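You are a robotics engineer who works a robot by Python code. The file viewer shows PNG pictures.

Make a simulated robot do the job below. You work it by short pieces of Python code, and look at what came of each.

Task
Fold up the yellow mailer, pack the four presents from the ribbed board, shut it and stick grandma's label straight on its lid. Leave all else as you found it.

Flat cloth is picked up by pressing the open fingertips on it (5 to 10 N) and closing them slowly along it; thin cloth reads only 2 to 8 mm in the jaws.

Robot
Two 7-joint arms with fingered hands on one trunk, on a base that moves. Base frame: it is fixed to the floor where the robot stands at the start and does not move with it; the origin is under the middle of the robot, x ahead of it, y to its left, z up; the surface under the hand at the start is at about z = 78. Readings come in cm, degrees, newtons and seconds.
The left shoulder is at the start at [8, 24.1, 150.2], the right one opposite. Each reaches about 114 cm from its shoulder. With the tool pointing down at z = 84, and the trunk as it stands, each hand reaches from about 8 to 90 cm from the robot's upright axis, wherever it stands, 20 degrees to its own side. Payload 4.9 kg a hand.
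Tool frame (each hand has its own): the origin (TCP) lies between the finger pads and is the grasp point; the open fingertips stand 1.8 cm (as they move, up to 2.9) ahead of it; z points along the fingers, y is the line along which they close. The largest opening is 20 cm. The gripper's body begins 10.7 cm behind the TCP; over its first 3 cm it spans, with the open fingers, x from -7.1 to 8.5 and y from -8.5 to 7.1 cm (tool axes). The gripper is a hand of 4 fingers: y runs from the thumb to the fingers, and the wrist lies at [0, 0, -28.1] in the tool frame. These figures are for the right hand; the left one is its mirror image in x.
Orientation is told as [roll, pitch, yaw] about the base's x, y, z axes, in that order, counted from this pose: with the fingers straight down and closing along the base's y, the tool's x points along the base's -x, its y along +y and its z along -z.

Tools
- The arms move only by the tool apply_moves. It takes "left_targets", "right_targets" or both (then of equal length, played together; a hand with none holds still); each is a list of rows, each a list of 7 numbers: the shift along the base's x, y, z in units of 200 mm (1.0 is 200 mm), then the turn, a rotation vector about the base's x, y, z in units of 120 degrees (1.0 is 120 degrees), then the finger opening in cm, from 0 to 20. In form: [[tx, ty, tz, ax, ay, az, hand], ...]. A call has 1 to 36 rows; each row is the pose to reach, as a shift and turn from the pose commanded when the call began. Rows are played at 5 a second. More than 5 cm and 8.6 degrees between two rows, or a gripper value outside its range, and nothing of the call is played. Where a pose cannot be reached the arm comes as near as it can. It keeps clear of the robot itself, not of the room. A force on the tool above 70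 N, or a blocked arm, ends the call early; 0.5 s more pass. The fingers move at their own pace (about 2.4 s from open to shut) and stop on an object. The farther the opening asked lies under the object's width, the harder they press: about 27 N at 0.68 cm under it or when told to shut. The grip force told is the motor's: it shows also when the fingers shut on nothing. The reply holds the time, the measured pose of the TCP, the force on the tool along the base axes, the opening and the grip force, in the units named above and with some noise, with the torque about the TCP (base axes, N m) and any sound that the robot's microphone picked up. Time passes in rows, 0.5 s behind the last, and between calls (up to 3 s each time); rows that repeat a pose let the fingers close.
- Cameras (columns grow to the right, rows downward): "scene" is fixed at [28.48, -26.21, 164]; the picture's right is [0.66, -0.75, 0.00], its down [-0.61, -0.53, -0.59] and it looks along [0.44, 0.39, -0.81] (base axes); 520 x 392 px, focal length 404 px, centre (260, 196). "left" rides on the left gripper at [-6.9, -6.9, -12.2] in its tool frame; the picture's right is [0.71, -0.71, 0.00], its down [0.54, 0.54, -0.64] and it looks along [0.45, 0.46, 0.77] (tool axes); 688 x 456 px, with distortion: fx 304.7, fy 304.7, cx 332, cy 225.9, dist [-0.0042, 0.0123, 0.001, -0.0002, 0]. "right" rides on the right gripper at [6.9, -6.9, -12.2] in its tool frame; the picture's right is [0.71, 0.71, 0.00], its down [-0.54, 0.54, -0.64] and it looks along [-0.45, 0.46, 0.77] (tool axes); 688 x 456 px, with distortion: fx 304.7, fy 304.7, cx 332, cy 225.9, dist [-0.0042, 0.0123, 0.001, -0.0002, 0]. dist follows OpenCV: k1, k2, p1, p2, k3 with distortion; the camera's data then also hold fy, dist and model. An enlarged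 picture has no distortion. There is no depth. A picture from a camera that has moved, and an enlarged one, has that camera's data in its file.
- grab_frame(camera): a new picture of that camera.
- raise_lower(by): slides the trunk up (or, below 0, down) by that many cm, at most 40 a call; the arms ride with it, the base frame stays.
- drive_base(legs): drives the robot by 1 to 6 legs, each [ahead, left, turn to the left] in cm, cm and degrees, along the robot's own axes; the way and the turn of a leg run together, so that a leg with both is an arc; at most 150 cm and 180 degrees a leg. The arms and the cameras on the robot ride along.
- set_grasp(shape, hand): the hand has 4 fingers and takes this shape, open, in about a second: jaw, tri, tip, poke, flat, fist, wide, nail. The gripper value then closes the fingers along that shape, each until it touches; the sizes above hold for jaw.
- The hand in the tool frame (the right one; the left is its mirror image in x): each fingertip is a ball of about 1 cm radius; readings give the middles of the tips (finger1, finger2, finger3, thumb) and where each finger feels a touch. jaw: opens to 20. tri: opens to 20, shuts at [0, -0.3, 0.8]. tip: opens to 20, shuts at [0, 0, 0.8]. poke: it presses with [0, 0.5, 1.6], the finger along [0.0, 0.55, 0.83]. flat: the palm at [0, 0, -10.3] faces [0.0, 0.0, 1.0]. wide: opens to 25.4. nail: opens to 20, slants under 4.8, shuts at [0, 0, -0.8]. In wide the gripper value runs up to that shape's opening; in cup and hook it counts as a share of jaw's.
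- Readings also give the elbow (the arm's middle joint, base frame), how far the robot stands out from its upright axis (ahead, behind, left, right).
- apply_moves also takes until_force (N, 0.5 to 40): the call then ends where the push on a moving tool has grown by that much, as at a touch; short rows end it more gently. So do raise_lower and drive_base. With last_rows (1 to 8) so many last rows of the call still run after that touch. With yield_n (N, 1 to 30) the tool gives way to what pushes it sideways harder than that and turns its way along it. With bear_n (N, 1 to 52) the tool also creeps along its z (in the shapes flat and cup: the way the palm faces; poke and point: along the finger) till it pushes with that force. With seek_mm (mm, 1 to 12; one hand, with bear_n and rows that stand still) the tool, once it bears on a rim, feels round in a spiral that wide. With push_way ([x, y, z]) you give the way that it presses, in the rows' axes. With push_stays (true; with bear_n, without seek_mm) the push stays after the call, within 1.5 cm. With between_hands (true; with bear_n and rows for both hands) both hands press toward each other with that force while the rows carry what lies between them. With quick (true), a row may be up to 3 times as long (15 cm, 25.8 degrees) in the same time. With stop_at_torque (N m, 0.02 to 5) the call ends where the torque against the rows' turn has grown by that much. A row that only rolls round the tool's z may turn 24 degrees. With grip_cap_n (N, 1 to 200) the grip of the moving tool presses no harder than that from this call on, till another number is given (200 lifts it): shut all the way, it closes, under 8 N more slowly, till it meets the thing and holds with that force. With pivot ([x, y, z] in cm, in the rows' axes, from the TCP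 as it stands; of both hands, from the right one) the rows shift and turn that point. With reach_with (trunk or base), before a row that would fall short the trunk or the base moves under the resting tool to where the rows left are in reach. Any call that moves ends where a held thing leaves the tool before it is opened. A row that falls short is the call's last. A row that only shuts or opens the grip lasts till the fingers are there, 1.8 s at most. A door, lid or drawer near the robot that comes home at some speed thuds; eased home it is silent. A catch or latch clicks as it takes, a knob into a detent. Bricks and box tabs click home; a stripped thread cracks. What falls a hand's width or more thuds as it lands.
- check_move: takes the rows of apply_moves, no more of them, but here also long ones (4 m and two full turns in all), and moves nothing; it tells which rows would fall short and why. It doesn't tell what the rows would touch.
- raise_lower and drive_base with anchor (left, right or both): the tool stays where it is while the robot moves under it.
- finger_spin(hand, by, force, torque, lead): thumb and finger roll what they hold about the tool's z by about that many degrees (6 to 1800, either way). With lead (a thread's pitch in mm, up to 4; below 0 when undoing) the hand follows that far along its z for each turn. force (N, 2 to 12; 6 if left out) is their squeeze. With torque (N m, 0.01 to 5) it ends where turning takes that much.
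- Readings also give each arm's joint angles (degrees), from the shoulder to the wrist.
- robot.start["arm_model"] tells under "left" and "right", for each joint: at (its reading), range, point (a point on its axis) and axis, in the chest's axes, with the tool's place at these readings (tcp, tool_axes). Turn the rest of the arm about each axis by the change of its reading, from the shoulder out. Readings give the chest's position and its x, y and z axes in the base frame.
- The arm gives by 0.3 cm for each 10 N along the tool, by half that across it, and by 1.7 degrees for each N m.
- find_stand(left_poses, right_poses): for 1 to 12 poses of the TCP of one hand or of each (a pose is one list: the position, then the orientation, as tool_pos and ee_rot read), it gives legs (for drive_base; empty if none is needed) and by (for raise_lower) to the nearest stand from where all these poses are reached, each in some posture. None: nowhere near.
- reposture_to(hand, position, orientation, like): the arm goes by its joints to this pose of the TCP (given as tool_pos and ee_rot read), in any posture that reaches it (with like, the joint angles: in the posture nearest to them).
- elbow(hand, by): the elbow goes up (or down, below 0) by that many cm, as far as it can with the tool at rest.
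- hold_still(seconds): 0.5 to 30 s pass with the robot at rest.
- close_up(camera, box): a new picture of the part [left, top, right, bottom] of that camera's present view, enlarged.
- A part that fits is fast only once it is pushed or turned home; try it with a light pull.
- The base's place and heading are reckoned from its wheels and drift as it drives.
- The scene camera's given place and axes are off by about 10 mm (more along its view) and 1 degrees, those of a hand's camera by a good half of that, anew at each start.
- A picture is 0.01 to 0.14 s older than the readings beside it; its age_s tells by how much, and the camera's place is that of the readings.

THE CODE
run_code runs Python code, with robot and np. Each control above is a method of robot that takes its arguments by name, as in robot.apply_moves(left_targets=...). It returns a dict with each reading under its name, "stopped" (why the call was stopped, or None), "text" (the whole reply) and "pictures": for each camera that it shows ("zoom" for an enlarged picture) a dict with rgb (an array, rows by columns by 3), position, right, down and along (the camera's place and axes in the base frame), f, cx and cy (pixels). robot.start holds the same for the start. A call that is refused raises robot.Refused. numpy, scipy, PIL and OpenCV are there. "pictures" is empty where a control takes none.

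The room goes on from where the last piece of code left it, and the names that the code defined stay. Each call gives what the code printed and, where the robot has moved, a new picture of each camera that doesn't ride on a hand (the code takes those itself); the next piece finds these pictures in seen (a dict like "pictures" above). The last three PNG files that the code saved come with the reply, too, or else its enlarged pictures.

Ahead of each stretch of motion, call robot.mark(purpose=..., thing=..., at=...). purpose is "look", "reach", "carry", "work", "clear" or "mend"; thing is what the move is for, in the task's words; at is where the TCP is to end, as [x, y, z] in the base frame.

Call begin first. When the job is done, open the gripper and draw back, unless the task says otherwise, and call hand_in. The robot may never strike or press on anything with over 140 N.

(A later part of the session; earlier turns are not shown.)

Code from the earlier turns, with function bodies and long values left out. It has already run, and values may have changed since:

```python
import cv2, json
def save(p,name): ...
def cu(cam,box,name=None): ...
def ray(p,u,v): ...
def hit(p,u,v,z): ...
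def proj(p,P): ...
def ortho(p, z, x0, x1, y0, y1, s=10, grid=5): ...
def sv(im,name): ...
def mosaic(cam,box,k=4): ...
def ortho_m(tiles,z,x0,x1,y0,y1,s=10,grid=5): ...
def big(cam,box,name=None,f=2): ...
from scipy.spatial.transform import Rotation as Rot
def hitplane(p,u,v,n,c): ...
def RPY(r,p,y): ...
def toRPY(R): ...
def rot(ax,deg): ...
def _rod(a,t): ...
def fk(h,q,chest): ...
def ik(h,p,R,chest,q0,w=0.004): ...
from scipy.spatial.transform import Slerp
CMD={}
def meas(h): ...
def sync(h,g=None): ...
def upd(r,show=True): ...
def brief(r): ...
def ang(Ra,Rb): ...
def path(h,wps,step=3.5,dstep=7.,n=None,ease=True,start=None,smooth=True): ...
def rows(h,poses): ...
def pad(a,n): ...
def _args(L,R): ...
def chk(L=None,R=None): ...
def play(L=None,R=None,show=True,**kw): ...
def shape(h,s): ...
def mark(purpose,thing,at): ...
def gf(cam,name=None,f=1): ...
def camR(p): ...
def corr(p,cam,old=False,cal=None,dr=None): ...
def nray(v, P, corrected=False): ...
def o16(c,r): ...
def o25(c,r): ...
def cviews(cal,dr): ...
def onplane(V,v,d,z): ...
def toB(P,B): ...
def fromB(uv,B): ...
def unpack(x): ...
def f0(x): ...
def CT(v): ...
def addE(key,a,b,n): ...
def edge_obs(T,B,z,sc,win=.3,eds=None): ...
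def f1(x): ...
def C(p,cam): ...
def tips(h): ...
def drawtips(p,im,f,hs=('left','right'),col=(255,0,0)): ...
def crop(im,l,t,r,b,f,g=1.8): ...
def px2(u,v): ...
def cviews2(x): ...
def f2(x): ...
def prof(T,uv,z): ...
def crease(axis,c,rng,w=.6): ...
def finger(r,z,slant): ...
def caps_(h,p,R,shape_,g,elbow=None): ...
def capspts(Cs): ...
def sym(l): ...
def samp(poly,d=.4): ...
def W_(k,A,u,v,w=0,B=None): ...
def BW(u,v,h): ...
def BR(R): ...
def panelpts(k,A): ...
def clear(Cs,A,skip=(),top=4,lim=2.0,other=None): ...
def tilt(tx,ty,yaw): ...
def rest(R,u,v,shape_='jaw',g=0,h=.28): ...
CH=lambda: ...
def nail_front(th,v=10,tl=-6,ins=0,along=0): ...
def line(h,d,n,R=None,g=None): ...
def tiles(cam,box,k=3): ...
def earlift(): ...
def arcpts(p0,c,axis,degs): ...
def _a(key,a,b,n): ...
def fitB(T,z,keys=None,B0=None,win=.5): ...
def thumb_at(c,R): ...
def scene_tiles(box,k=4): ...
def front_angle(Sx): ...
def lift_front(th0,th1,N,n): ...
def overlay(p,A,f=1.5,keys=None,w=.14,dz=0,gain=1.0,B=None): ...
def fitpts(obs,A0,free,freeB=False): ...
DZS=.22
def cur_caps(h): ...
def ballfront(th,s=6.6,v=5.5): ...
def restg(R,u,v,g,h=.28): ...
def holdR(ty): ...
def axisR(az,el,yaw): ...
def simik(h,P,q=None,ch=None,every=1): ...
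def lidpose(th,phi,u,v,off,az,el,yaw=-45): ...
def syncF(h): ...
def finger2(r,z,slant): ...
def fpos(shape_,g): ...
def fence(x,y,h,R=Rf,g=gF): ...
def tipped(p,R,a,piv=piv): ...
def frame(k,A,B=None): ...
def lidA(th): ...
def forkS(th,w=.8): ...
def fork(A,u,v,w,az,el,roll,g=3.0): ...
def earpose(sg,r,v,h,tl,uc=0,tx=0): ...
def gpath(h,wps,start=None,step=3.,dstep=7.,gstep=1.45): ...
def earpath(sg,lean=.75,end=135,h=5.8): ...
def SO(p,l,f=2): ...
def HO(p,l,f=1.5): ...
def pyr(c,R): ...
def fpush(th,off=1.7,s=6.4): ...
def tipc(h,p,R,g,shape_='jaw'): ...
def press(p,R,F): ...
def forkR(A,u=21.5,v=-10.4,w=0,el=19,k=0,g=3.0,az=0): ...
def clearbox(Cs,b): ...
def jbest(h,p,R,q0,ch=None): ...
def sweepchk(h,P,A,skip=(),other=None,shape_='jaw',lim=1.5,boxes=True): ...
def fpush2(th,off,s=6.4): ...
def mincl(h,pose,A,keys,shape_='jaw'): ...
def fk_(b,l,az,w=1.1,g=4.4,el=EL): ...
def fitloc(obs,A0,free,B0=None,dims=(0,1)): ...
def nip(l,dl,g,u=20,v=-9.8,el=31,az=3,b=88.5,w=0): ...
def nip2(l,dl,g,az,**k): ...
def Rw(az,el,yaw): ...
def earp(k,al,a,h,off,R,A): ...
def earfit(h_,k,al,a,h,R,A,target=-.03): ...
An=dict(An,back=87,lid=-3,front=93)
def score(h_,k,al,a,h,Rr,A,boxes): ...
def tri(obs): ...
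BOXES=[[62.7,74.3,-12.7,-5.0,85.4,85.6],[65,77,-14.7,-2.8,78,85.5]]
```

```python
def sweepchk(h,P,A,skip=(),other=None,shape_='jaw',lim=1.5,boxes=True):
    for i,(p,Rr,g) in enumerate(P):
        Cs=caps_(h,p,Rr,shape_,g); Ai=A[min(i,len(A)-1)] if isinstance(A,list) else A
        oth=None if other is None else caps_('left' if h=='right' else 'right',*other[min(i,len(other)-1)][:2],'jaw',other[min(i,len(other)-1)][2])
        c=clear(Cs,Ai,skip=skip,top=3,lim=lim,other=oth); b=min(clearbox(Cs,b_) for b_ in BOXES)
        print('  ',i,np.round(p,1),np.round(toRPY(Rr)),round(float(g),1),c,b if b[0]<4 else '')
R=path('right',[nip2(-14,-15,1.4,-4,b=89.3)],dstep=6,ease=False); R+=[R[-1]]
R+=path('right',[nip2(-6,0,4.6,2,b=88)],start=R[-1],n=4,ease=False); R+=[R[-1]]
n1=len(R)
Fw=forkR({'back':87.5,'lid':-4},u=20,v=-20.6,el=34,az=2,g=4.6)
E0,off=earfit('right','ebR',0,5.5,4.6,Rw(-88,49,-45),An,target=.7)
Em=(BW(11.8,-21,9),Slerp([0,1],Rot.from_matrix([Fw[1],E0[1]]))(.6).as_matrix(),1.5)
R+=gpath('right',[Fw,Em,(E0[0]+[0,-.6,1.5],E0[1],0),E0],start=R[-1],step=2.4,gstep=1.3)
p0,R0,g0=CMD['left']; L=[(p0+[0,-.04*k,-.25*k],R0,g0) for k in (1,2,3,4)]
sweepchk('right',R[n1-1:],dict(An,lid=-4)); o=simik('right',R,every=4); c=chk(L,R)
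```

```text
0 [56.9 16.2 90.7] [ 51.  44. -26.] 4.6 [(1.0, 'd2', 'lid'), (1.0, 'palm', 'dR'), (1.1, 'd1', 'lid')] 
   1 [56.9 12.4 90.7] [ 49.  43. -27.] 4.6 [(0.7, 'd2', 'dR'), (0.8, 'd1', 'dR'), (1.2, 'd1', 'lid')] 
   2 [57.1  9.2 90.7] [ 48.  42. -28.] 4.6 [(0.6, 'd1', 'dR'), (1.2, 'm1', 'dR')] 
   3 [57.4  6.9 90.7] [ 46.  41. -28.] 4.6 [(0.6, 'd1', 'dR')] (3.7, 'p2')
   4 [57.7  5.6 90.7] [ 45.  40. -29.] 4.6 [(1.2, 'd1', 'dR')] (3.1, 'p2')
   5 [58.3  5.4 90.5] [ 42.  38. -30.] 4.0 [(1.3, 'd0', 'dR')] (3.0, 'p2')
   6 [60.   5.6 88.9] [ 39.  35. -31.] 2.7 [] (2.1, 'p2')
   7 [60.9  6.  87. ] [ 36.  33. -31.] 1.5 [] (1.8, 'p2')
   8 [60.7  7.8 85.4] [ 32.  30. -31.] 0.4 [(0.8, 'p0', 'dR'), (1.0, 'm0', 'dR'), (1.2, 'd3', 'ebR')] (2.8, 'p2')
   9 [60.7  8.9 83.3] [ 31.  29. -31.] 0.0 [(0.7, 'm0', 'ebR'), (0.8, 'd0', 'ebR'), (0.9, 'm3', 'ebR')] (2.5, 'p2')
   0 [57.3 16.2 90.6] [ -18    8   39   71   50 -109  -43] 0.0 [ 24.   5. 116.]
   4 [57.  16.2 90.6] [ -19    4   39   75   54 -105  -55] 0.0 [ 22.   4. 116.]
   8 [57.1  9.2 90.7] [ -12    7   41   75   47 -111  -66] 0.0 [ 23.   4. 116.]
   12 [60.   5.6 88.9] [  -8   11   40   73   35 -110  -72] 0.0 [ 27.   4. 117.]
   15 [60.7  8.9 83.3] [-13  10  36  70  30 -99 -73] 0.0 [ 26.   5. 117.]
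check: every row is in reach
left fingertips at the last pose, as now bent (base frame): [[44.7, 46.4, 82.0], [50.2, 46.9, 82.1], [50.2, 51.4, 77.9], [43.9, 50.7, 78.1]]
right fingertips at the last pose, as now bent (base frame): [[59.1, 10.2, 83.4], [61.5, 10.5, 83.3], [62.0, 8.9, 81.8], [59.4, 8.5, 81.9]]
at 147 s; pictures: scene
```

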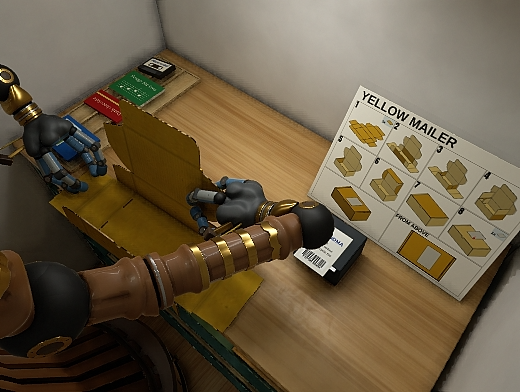

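```python
def lagged(P,k=3): return [(p,Rr,max(P[j][2] for j in range(max(0,i-k),i+1))) for i,(p,Rr,g) in enumerate(P)]
R=R[:n1]
R+=path('right',[Fw],start=R[-1],step=2.6)
Ra=path('right',[(Fw[0]+[.9,-.6,-.3],Fw[1],0),(Em[0]+[0,.2,.3],Em[1],0),(E0[0]+[0,-.9,1.5],E0[1],0),E0],start=(Fw[0],Fw[1],0),n=10)
R+=[(p,Rr,max(0,3.0-1.5*i)) for i,(p,Rr,g) in enumerate(Ra)]
sweepchk('right',lagged(R)[n1+3:],dict(An,lid=-4))
mark('reach','back right ear of the yellow mailer',R[-1][0])
r=play(L,R)
ps=C(gf('scene'),'scene'); sv(overlay(ps,An,f=2,dz=DZS),'a.png')
pr=C(gf('right'),'right'); sv(overlay(pr,An,f=1.5,gain=1.3),'c.png')
pl=C(gf('left'),'left'); sv(overlay(pl,An,f=1.5,gain=1.3),'b.png')
```

```text
0 [57.6  8.7 90.7] [ 46.  41. -29.] 4.6 [(1.0, 'd1', 'dR'), (1.2, 'd0', 'dR')] 
   1 [57.8  6.9 90.7] [ 45.  40. -29.] 4.6 [(1.0, 'd1', 'dR'), (1.2, 'd0', 'dR')] (3.6, 'p2')
   2 [57.9  5.4 90.7] [ 44.  39. -29.] 4.6 [(1.5, 'd1', 'dR')] (3.0, 'p2')
   3 [58.6  4.8 90.5] [ 44.  39. -29.] 4.6 [(1.4, 'd0', 'dR')] (2.4, 'p2')
   4 [59.3  4.9 90.1] [ 43.  38. -30.] 4.6 [(1.2, 'd0', 'dR')] (2.1, 'p2')
   5 [59.9  5.1 89.5] [ 41.  37. -30.] 4.6 [(1.1, 'd0', 'dR')] (1.8, 'p2')
   6 [60.5  5.5 88.7] [ 39.  35. -31.] 3.0 [] (1.8, 'p2')
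   7 [60.9  6.  87.7] [ 37.  33. -31.] 1.5 [] (2.2, 'p2')
   8 [60.9  6.6 86.8] [ 34.  32. -31.] 0.0 [] (2.6, 'p2')
   9 [60.8  7.3 85.8] [ 33.  30. -31.] 0.0 [(1.2, 'p0', 'dR'), (1.4, 'm0', 'dR')] (2.7, 'p2')
   10 [60.7  7.9 84.9] [ 31.  29. -31.] 0.0 [(0.9, 'p0', 'dR'), (1.1, 'm0', 'dR'), (1.2, 'd3', 'ebR')] (2.9, 'p2')
   11 [60.7  8.4 84.1] [ 31.  29. -31.] 0.0 [(0.9, 'p0', 'dR'), (1.0, 'd0', 'ebR'), (1.0, 'm0', 'dR')] (2.7, 'p2')
   12 [60.7  8.9 83.3] [ 31.  29. -31.] 0.0 [(0.7, 'm0', 'ebR'), (0.8, 'd0', 'ebR'), (0.9, 'm3', 'ebR')] (2.5, 'p2')
t 151.9 stopped: None | left_touch: [-, -, [4.64, -0.51, 1.35], [0.61, -3.9, 1.84]] / left joints allow a turn about the tool's z of: [110.0, -240.0] / right joints allow a turn about the tool's z of: [300.0, -100.0]
   L [47.52, 49.37, 81.73] [31.9, -27.2, -137.2] F [2.6, -4.2, 29.8] op 5.96 gf 0.2 q [2, -13, 17, 90, 44, -89, -64] el [8, 54, 116]
   R [60.55, 9.01, 83.22] [30.7, 28.9, -31.3] F [-0.4, 0.3, 0.3] op 0.0 gf 26.9 q [-12, 9, 35, 71, 30, -100, -72] el [26, 5, 117]
at 152 s; pictures: scene, a.png, c.png, b.png
```

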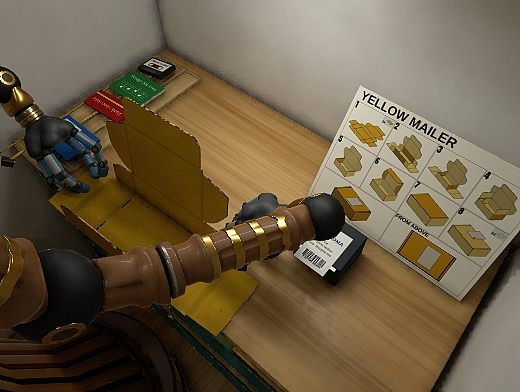

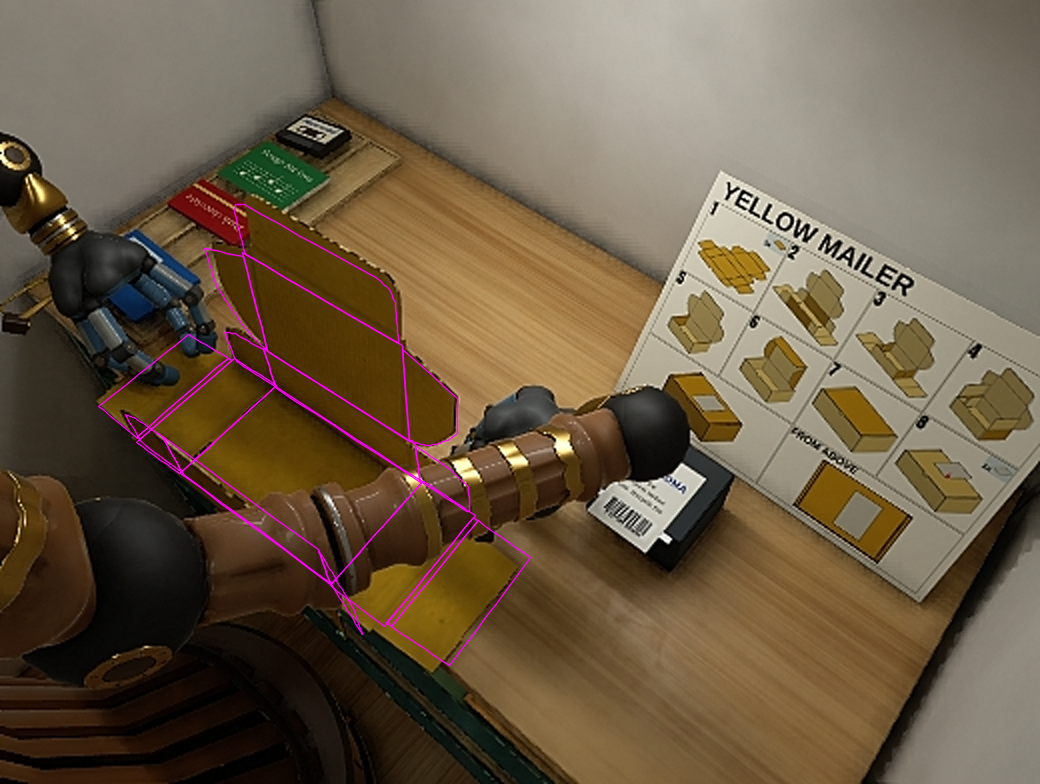

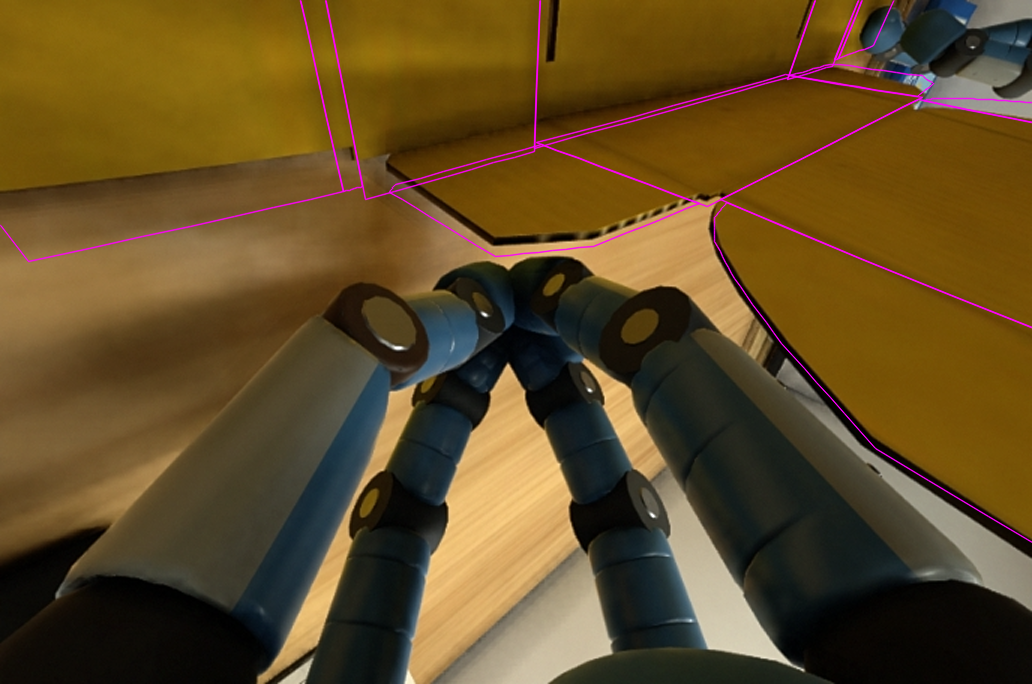

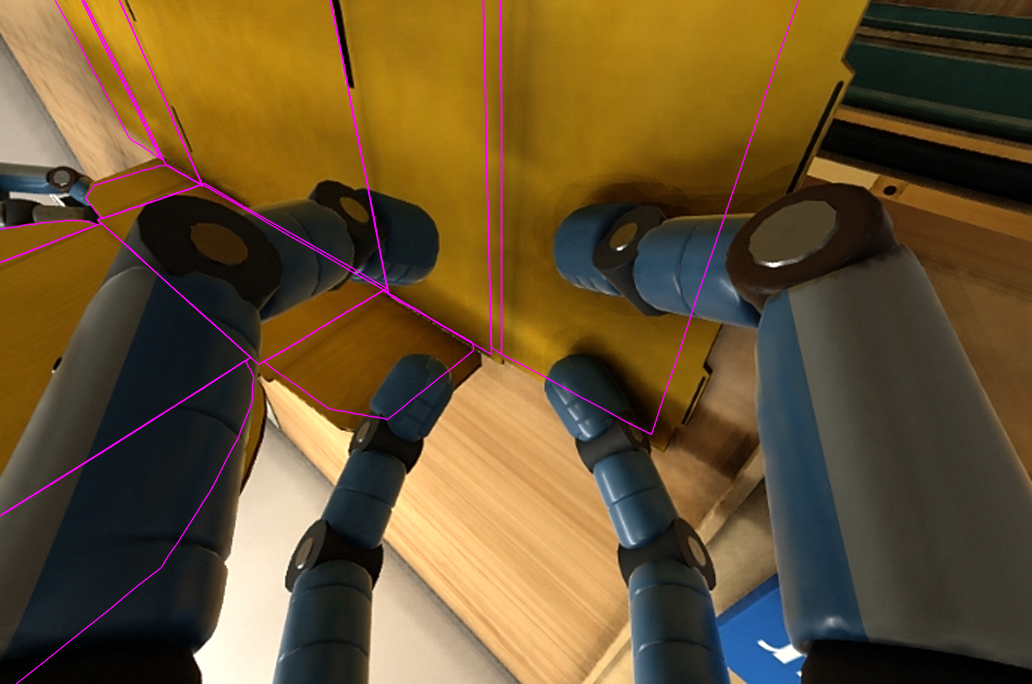

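```python
zs=C(cu('scene',[40,90,240,240]),'scene'); zs2=C(cu('scene',[140,250,280,355]),'scene')
sv(cv2.resize(np.clip(zs['rgb']*1.5,0,255).astype(np.uint8),None,fx=2,fy=2,interpolation=cv2.INTER_CUBIC),'a.png'); sv(cv2.resize(np.clip(zs2['rgb']*1.5,0,255).astype(np.uint8),None,fx=2,fy=2,interpolation=cv2.INTER_CUBIC),'b.png')
```

```text
at 152 s; pictures: a.png, b.png
```

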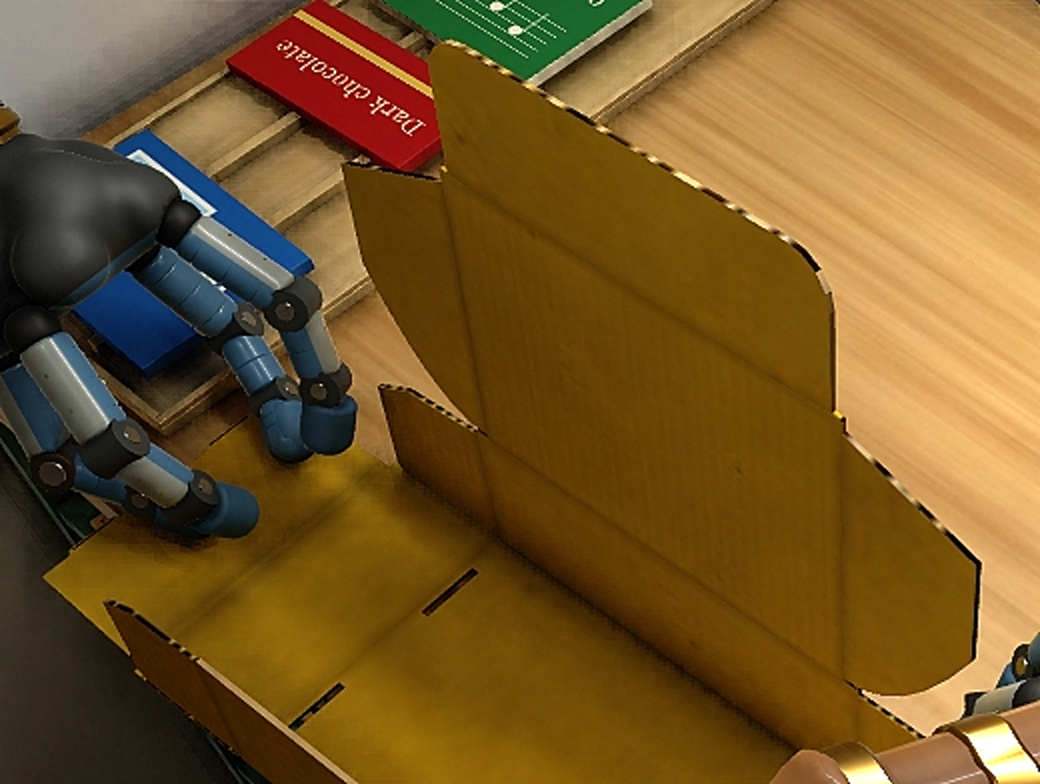

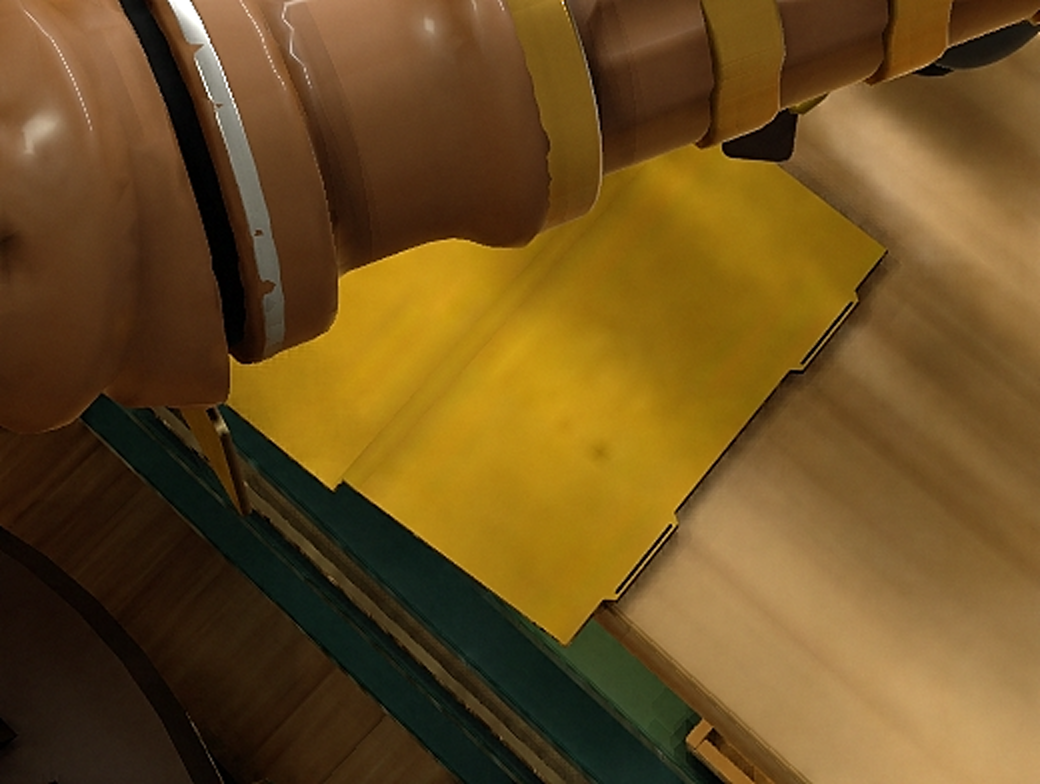

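```python
obs=SO(zs2,[((886,251),'siR',(7.35,-28.42,.14)),((567,644),'siR',(-7.35,-28.42,.14)),((335,490),'soR',(-8.05,-20.14,.14))])
obs+=SO(zs,[((43,576),'siL',(-7.35,28.42,.14)),((474,570),'floor',(5.83,11.92,.14)),((423,612),'floor',(2.54,11.92,.14)),((340,684),'floor',(-2.54,11.92,.14)),((379,387),'ebL',(13.9,19.49,.14)),((343,165),'dL',(28.1,18.1,.14)),((443,170),'lid',(31.11,11.2,.14)),((976,566),'dR',(28.1,-18.1,.14)),((973,659),'dR',(22.6,-18.1,.14)),((858,692),'back',(15.6,-12.02,.14)),((104,602),'efL',(-13.9,19.49,-.14))])
A1,B1=fitpts(obs,An,['back','lid','dR','dL','front'],True)
ob2=HO(pr,[((353,159),'soR',(8.05,-20.14,.14)),((387,165),'ebR',(8.6,-19.49,.14)),((495,237),'ebR',(13.9,-19.49,.14)),((878,438),'dR',(22.6,-18.1,.14)),((548,61),'floor',(5.83,-11.92,.14))])
fitloc(ob2,A1,['back','lid'],B0=B1)
sv(overlay(zs,A1,f=2,dz=DZS,gain=1.5,B=B1),'a.png'); sv(overlay(pr,A1,f=1.5,gain=1.3,B=B1),'c.png'); sv(overlay(pl,A1,f=1.5,gain=1.3,B=B1),'b.png')
```

```text
{'front': np.float64(95.3), 'back': np.float64(81.9), 'lid': np.float64(-1.5), 'efR': -19, 'dR': np.float64(0.9), 'dL': np.float64(2.1)} [46.48 26.2   3.57] res 0.11
{'back': np.float64(80.9), 'lid': np.float64(2.0)} [ 0.19 -0.2 ] res 0.2
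at 152 s; pictures: a.png, c.png, b.png
```

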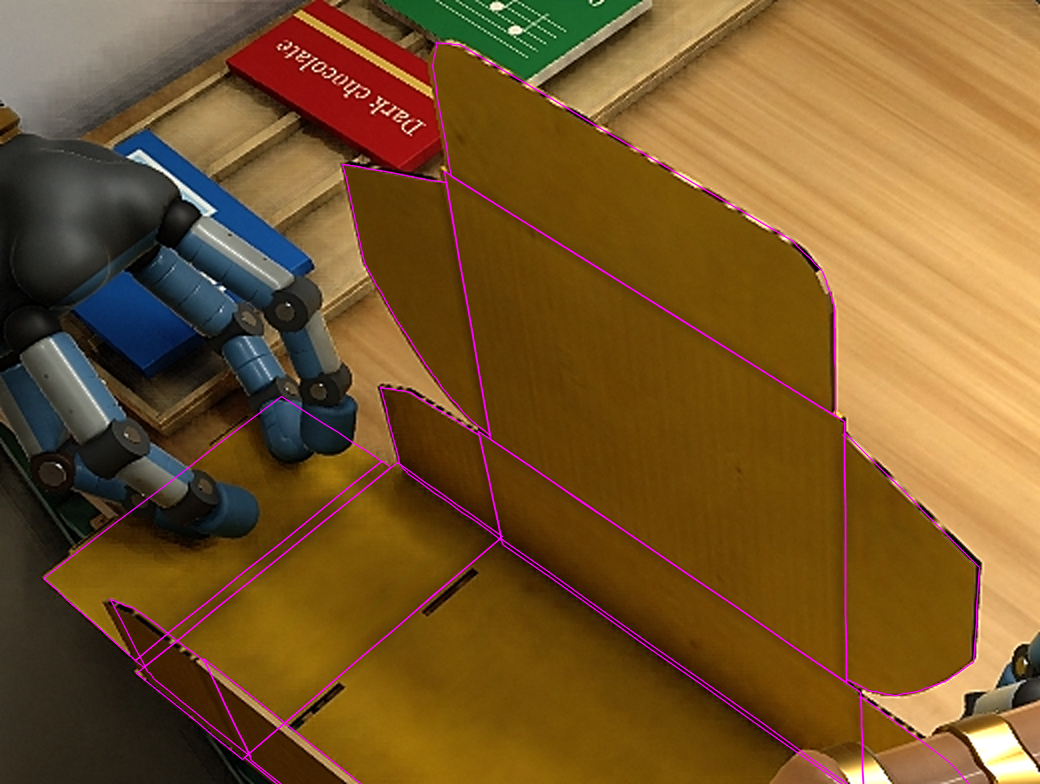

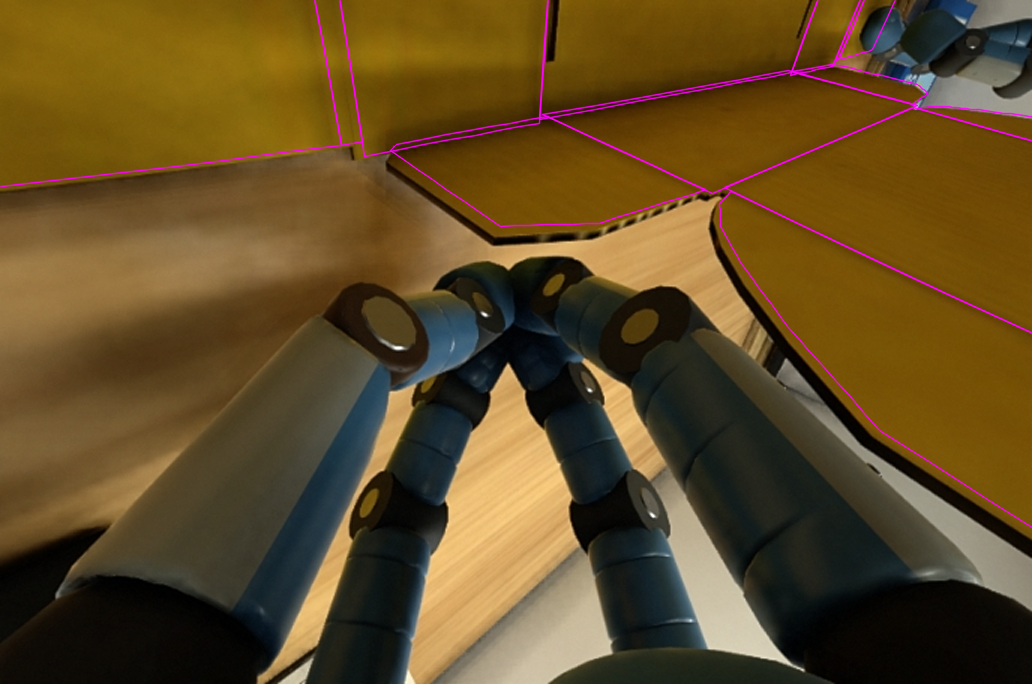

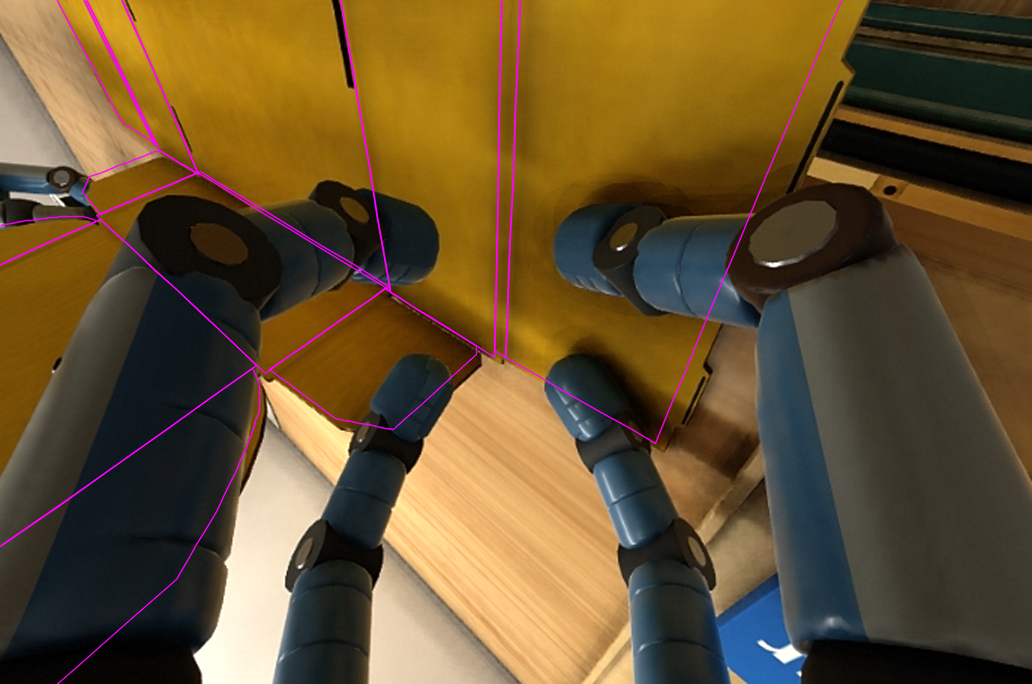

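```python
BL=B1+[.2,-.05,0]; An=dict(An,back=82,lid=-1.5,front=95,dR=1,dL=2)
S=[(8,5.5,4.6,-88,49,87),(24,5.4,4.4,-90,50,89),(45,5.2,4,-97,46,89),(70,5,3.6,-106,45,88),(90,4.8,3.4,-112,48,87),(115,5.3,3.3,-114,49,86),(138,6.1,3.2,-114,49,85)]
W=[]
for al,a,h,az,el,b in S:
    A_=dict(An,back=b); s,off=earfit('right','ebR',al,a,h,Rw(az,el,-45),A_); W.append(s); Cs=caps_('right',s[0],s[1],'jaw',0)
    print(al,round(off,2),s[0].round(1),clear(Cs,dict(A_,ebR=al),skip=('ebR',),top=3,lim=2),min(clearbox(Cs,b_) for b_ in BOXES))
R=path('right',W,step=1.7); print(len(R))
mark('work','back right ear of the yellow mailer',R[-1][0])
r=play(None,R)
A_=dict(An,back=85,ebR=138)
ps=C(gf('scene'),'scene'); sv(overlay(ps,A_,f=2,dz=DZS),'a.png')
pr=C(gf('right'),'right'); sv(overlay(pr,A_,f=1.5,gain=1.3),'c.png')
pl=C(gf('left'),'left'); zl=C(cu('left',[0,30,240,190]),'left'); sv(overlay(zl,A_,f=1.5,gain=1.5),'b.png')
```

```text
8 2.68 [57.9  8.4 83.4] [(1.8, 'p0', 'dR'), (1.9, 'm0', 'dR')] (3.0, 'p2')
24 2.5 [55.9  8.2 83.3] [] (4.1, 'p2')
45 2.26 [53.6  8.6 82.9] [(1.2, 'p1', 'dR'), (1.4, 'm1', 'dR')] (5.5, 'k2')
70 1.95 [51.5 10.3 82.6] [(1.1, 'p1', 'dR'), (1.3, 'm1', 'dR'), (1.9, 'd3', 'soR')] (8.7, 'k2')
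90 1.76 [50.6 12.  82.5] [(1.8, 'd3', 'soR')] (11.3, 'k2')
115 1.85 [49.8 14.3 82.6] [(1.9, 'd3', 'floor'), (1.9, 'd3', 'soR')] (13.5, 'k2')
138 1.89 [49.7 17.  82.6] [(1.9, 'd3', 'floor')] (15.1, 'k2')
13
t 155.0 stopped: None | left_touch: [-, -, [4.53, -0.54, 1.72], [0.56, -4.15, 1.91]] / right_touch: [-, -, -, [0.7, -5.47, -4.22]] / right joints allow a turn about the tool's z of: [200.0, -120.0]
   L [47.31, 49.61, 81.81] [30.9, -27.4, -137.1] F [-1.8, 4.5, 34.4] op 5.96 gf 0.0 q [2, -13, 17, 90, 43, -90, -63] el [8, 54, 116]
   R [49.56, 16.93, 82.86] [38.4, 13.6, -36.5] F [4.1, -3.3, 2.6] op 0.0 gf 27.2 q [-18, -21, 18, 97, 48, -67, -61] el [4, 0, 117]
at 155 s; pictures: scene, a.png, c.png, b.png
```

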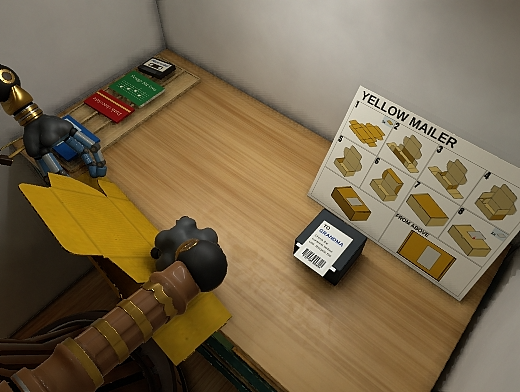

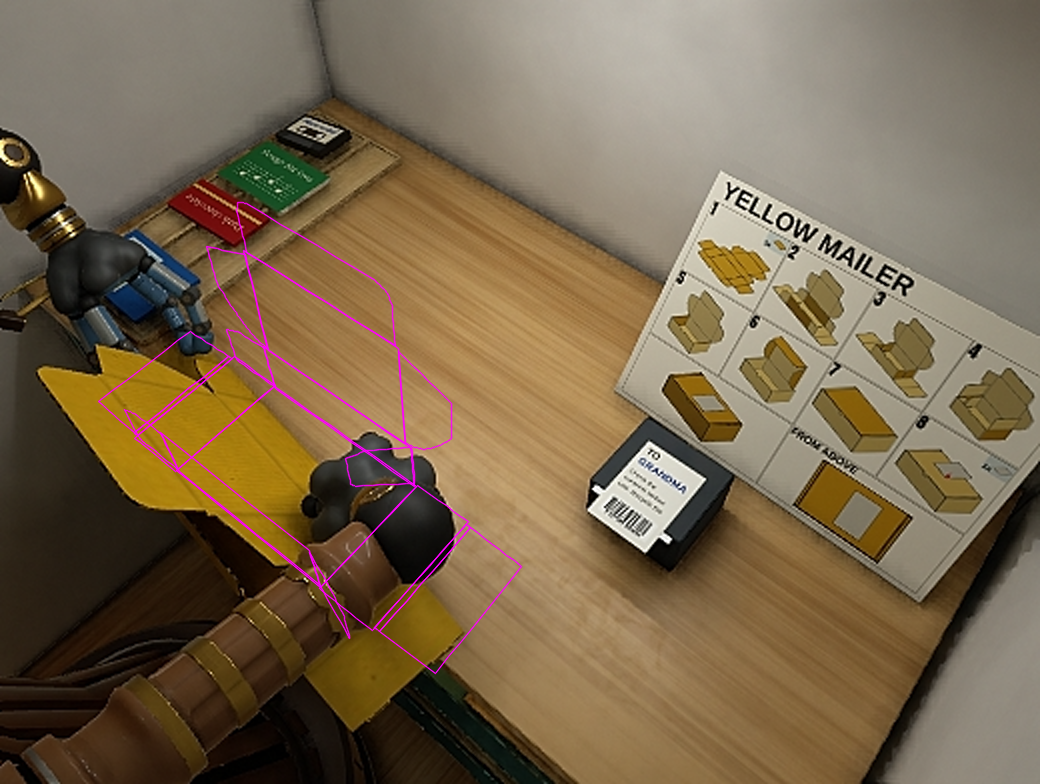

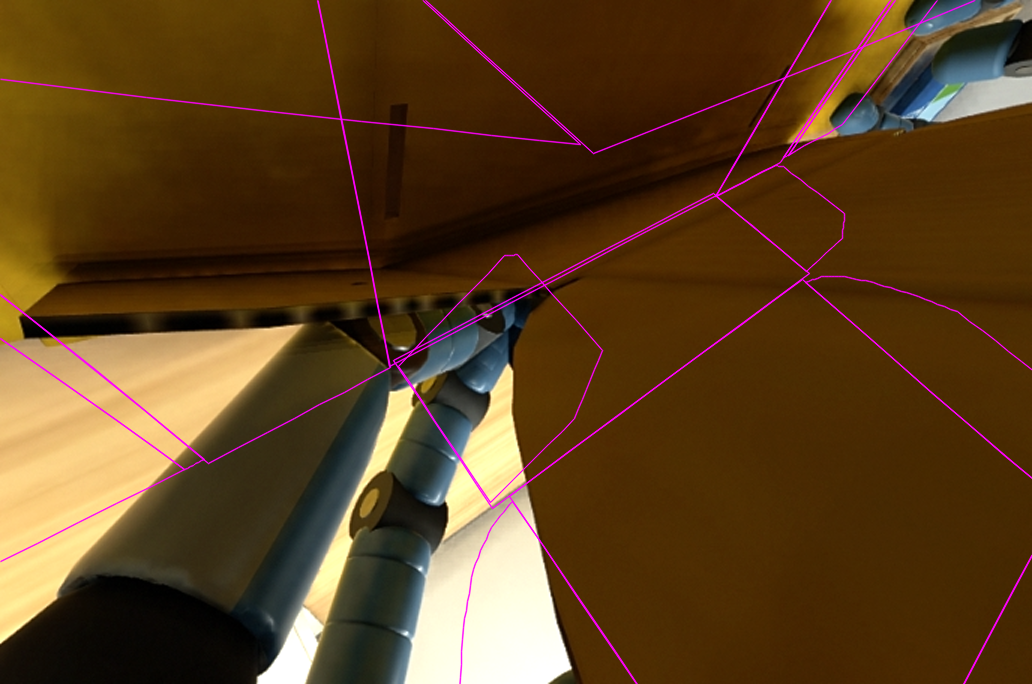

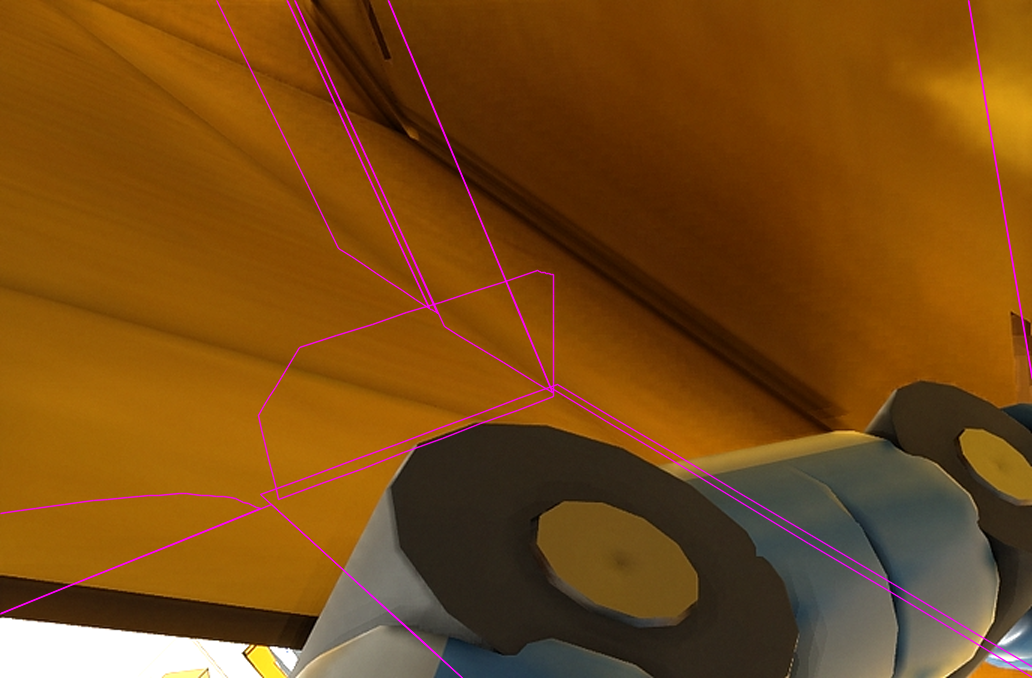

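```python
zs=C(cu('scene',[10,150,180,300]),'scene'); zs2=C(cu('scene',[120,260,260,375]),'scene')
def show(p,name,f=2,gain=1.5): sv(cv2.resize(np.clip(p['rgb']*float(gain),0,255).astype(np.uint8),None,fx=f,fy=f,interpolation=cv2.INTER_CUBIC),name)
show(zs,'a.png'); show(zs2,'b.png'); show(pl,'c.png',1.5)
```

```text
at 155 s; pictures: a.png, b.png, c.png
```

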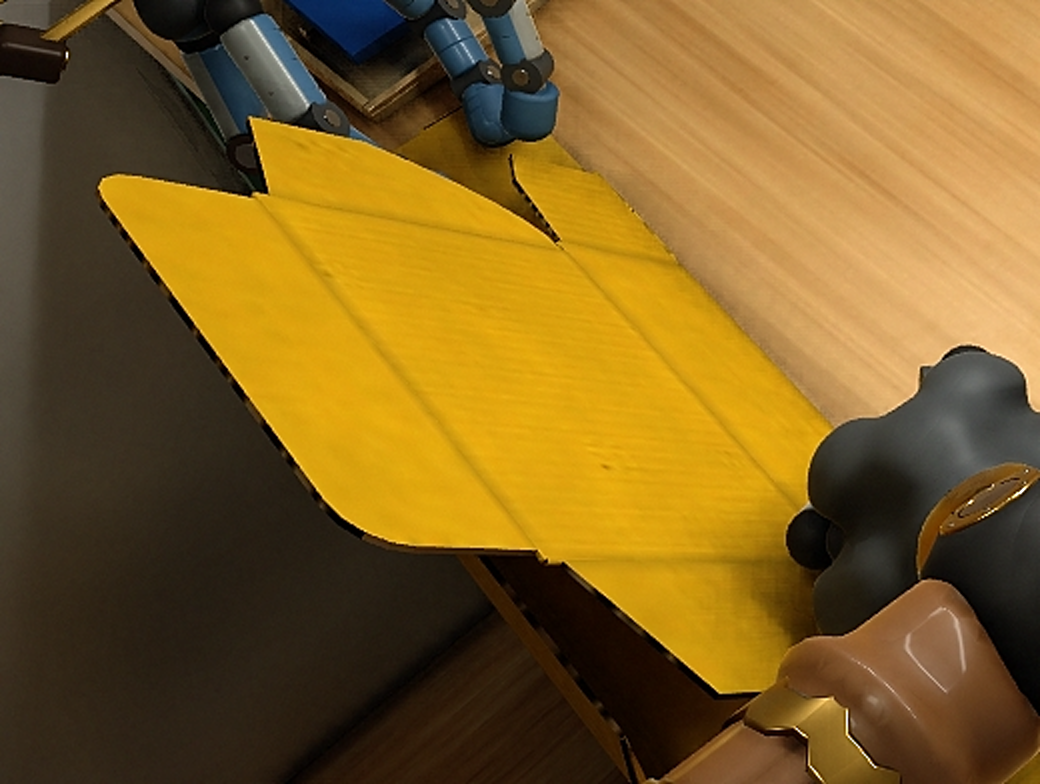

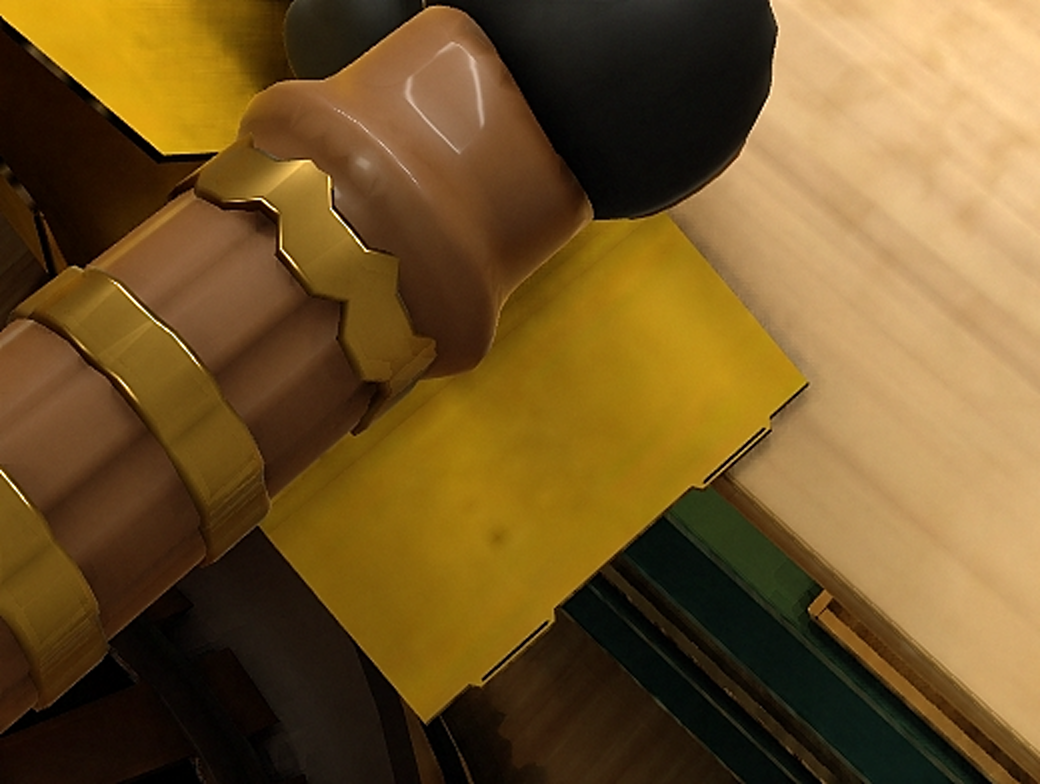

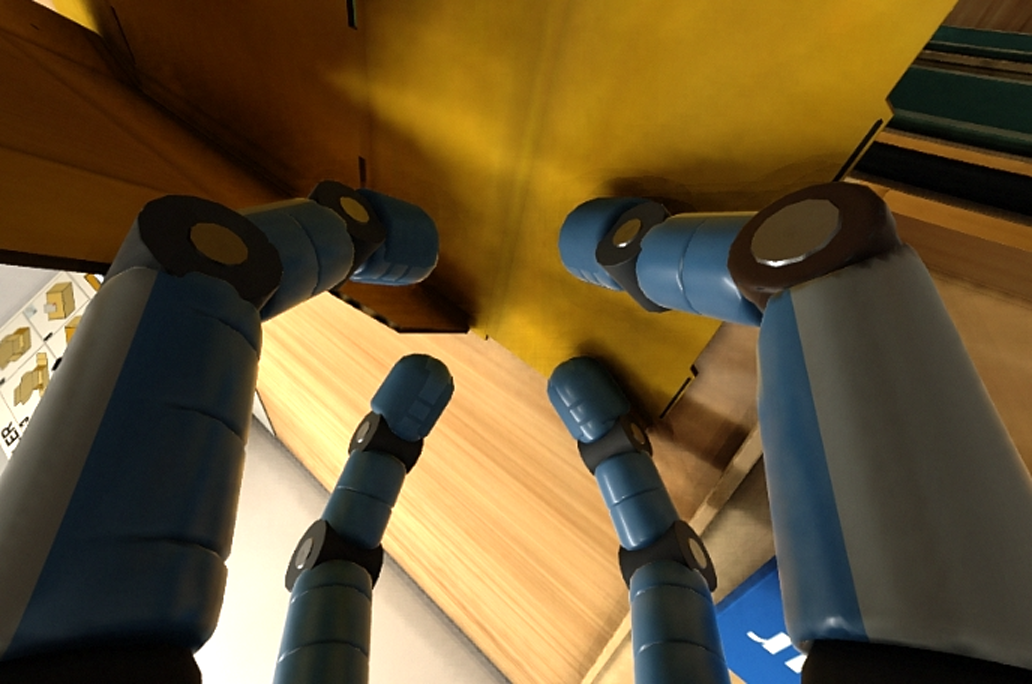

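```python
obs=SO(zs2,[((806,383),'siR',(7.35,-28.42,.14)),((427,723),'siR',(-7.35,-28.42,.14))])
obs+=SO(zs,[((251,117),'dL',(28.1,18.1,-.14)),((256,194),'lid',(31.11,11.2,-.14)),((545,560),'lid',(31.11,-11.2,-.14)),((513,155),'ebL',(13.9,19.49,-.14)),((718,693),'dR',(28.1,-18.1,-.14))])
obs+=HO(pl,[((486,339),'soL',(8.05,20.14,.14))])+HO(pr,[((20,316),'ebR',(13.9,-19.49,.14)),((386,216),'floor',(5.83,-11.92,.14)),((393,105),'floor',(2.54,-11.92,.14))])
BLs=BL.copy(); BL=np.array([43,27,-6.])
A1,B1=fitpts(obs,dict(An,back=130,lid=5),['back','lid','ebR'],True); BL=B1.copy()
sv(overlay(ps,A1,f=2,dz=DZS,gain=1.3),'a.png'); sv(overlay(pr,A1,f=1.5,gain=1.5),'c.png'); sv(overlay(pl,A1,f=1.5,gain=1.3),'b.png')
pm,Rm=meas('right'); print(clear(caps_('right',pm,Rm,'jaw',0),A1,top=8))
```

```text
{'front': 95, 'back': np.float64(127.8), 'lid': np.float64(-1.4), 'efR': -19, 'dR': 1, 'dL': 2, 'ebR': np.float64(6.7)} [42.09 27.23 -6.38] res 0.68
[(-0.8, 'cam', 'dR'), (0.1, 'p3', 'ebR'), (0.2, 'm3', 'ebR'), (0.6, 'm3', 'back'), (0.8, 'd3', 'back'), (0.8, 'd3', 'ebR'), (0.9, 'p0', 'lid'), (1.1, 'm0', 'lid')]
at 155 s; pictures: a.png, c.png, b.png
```

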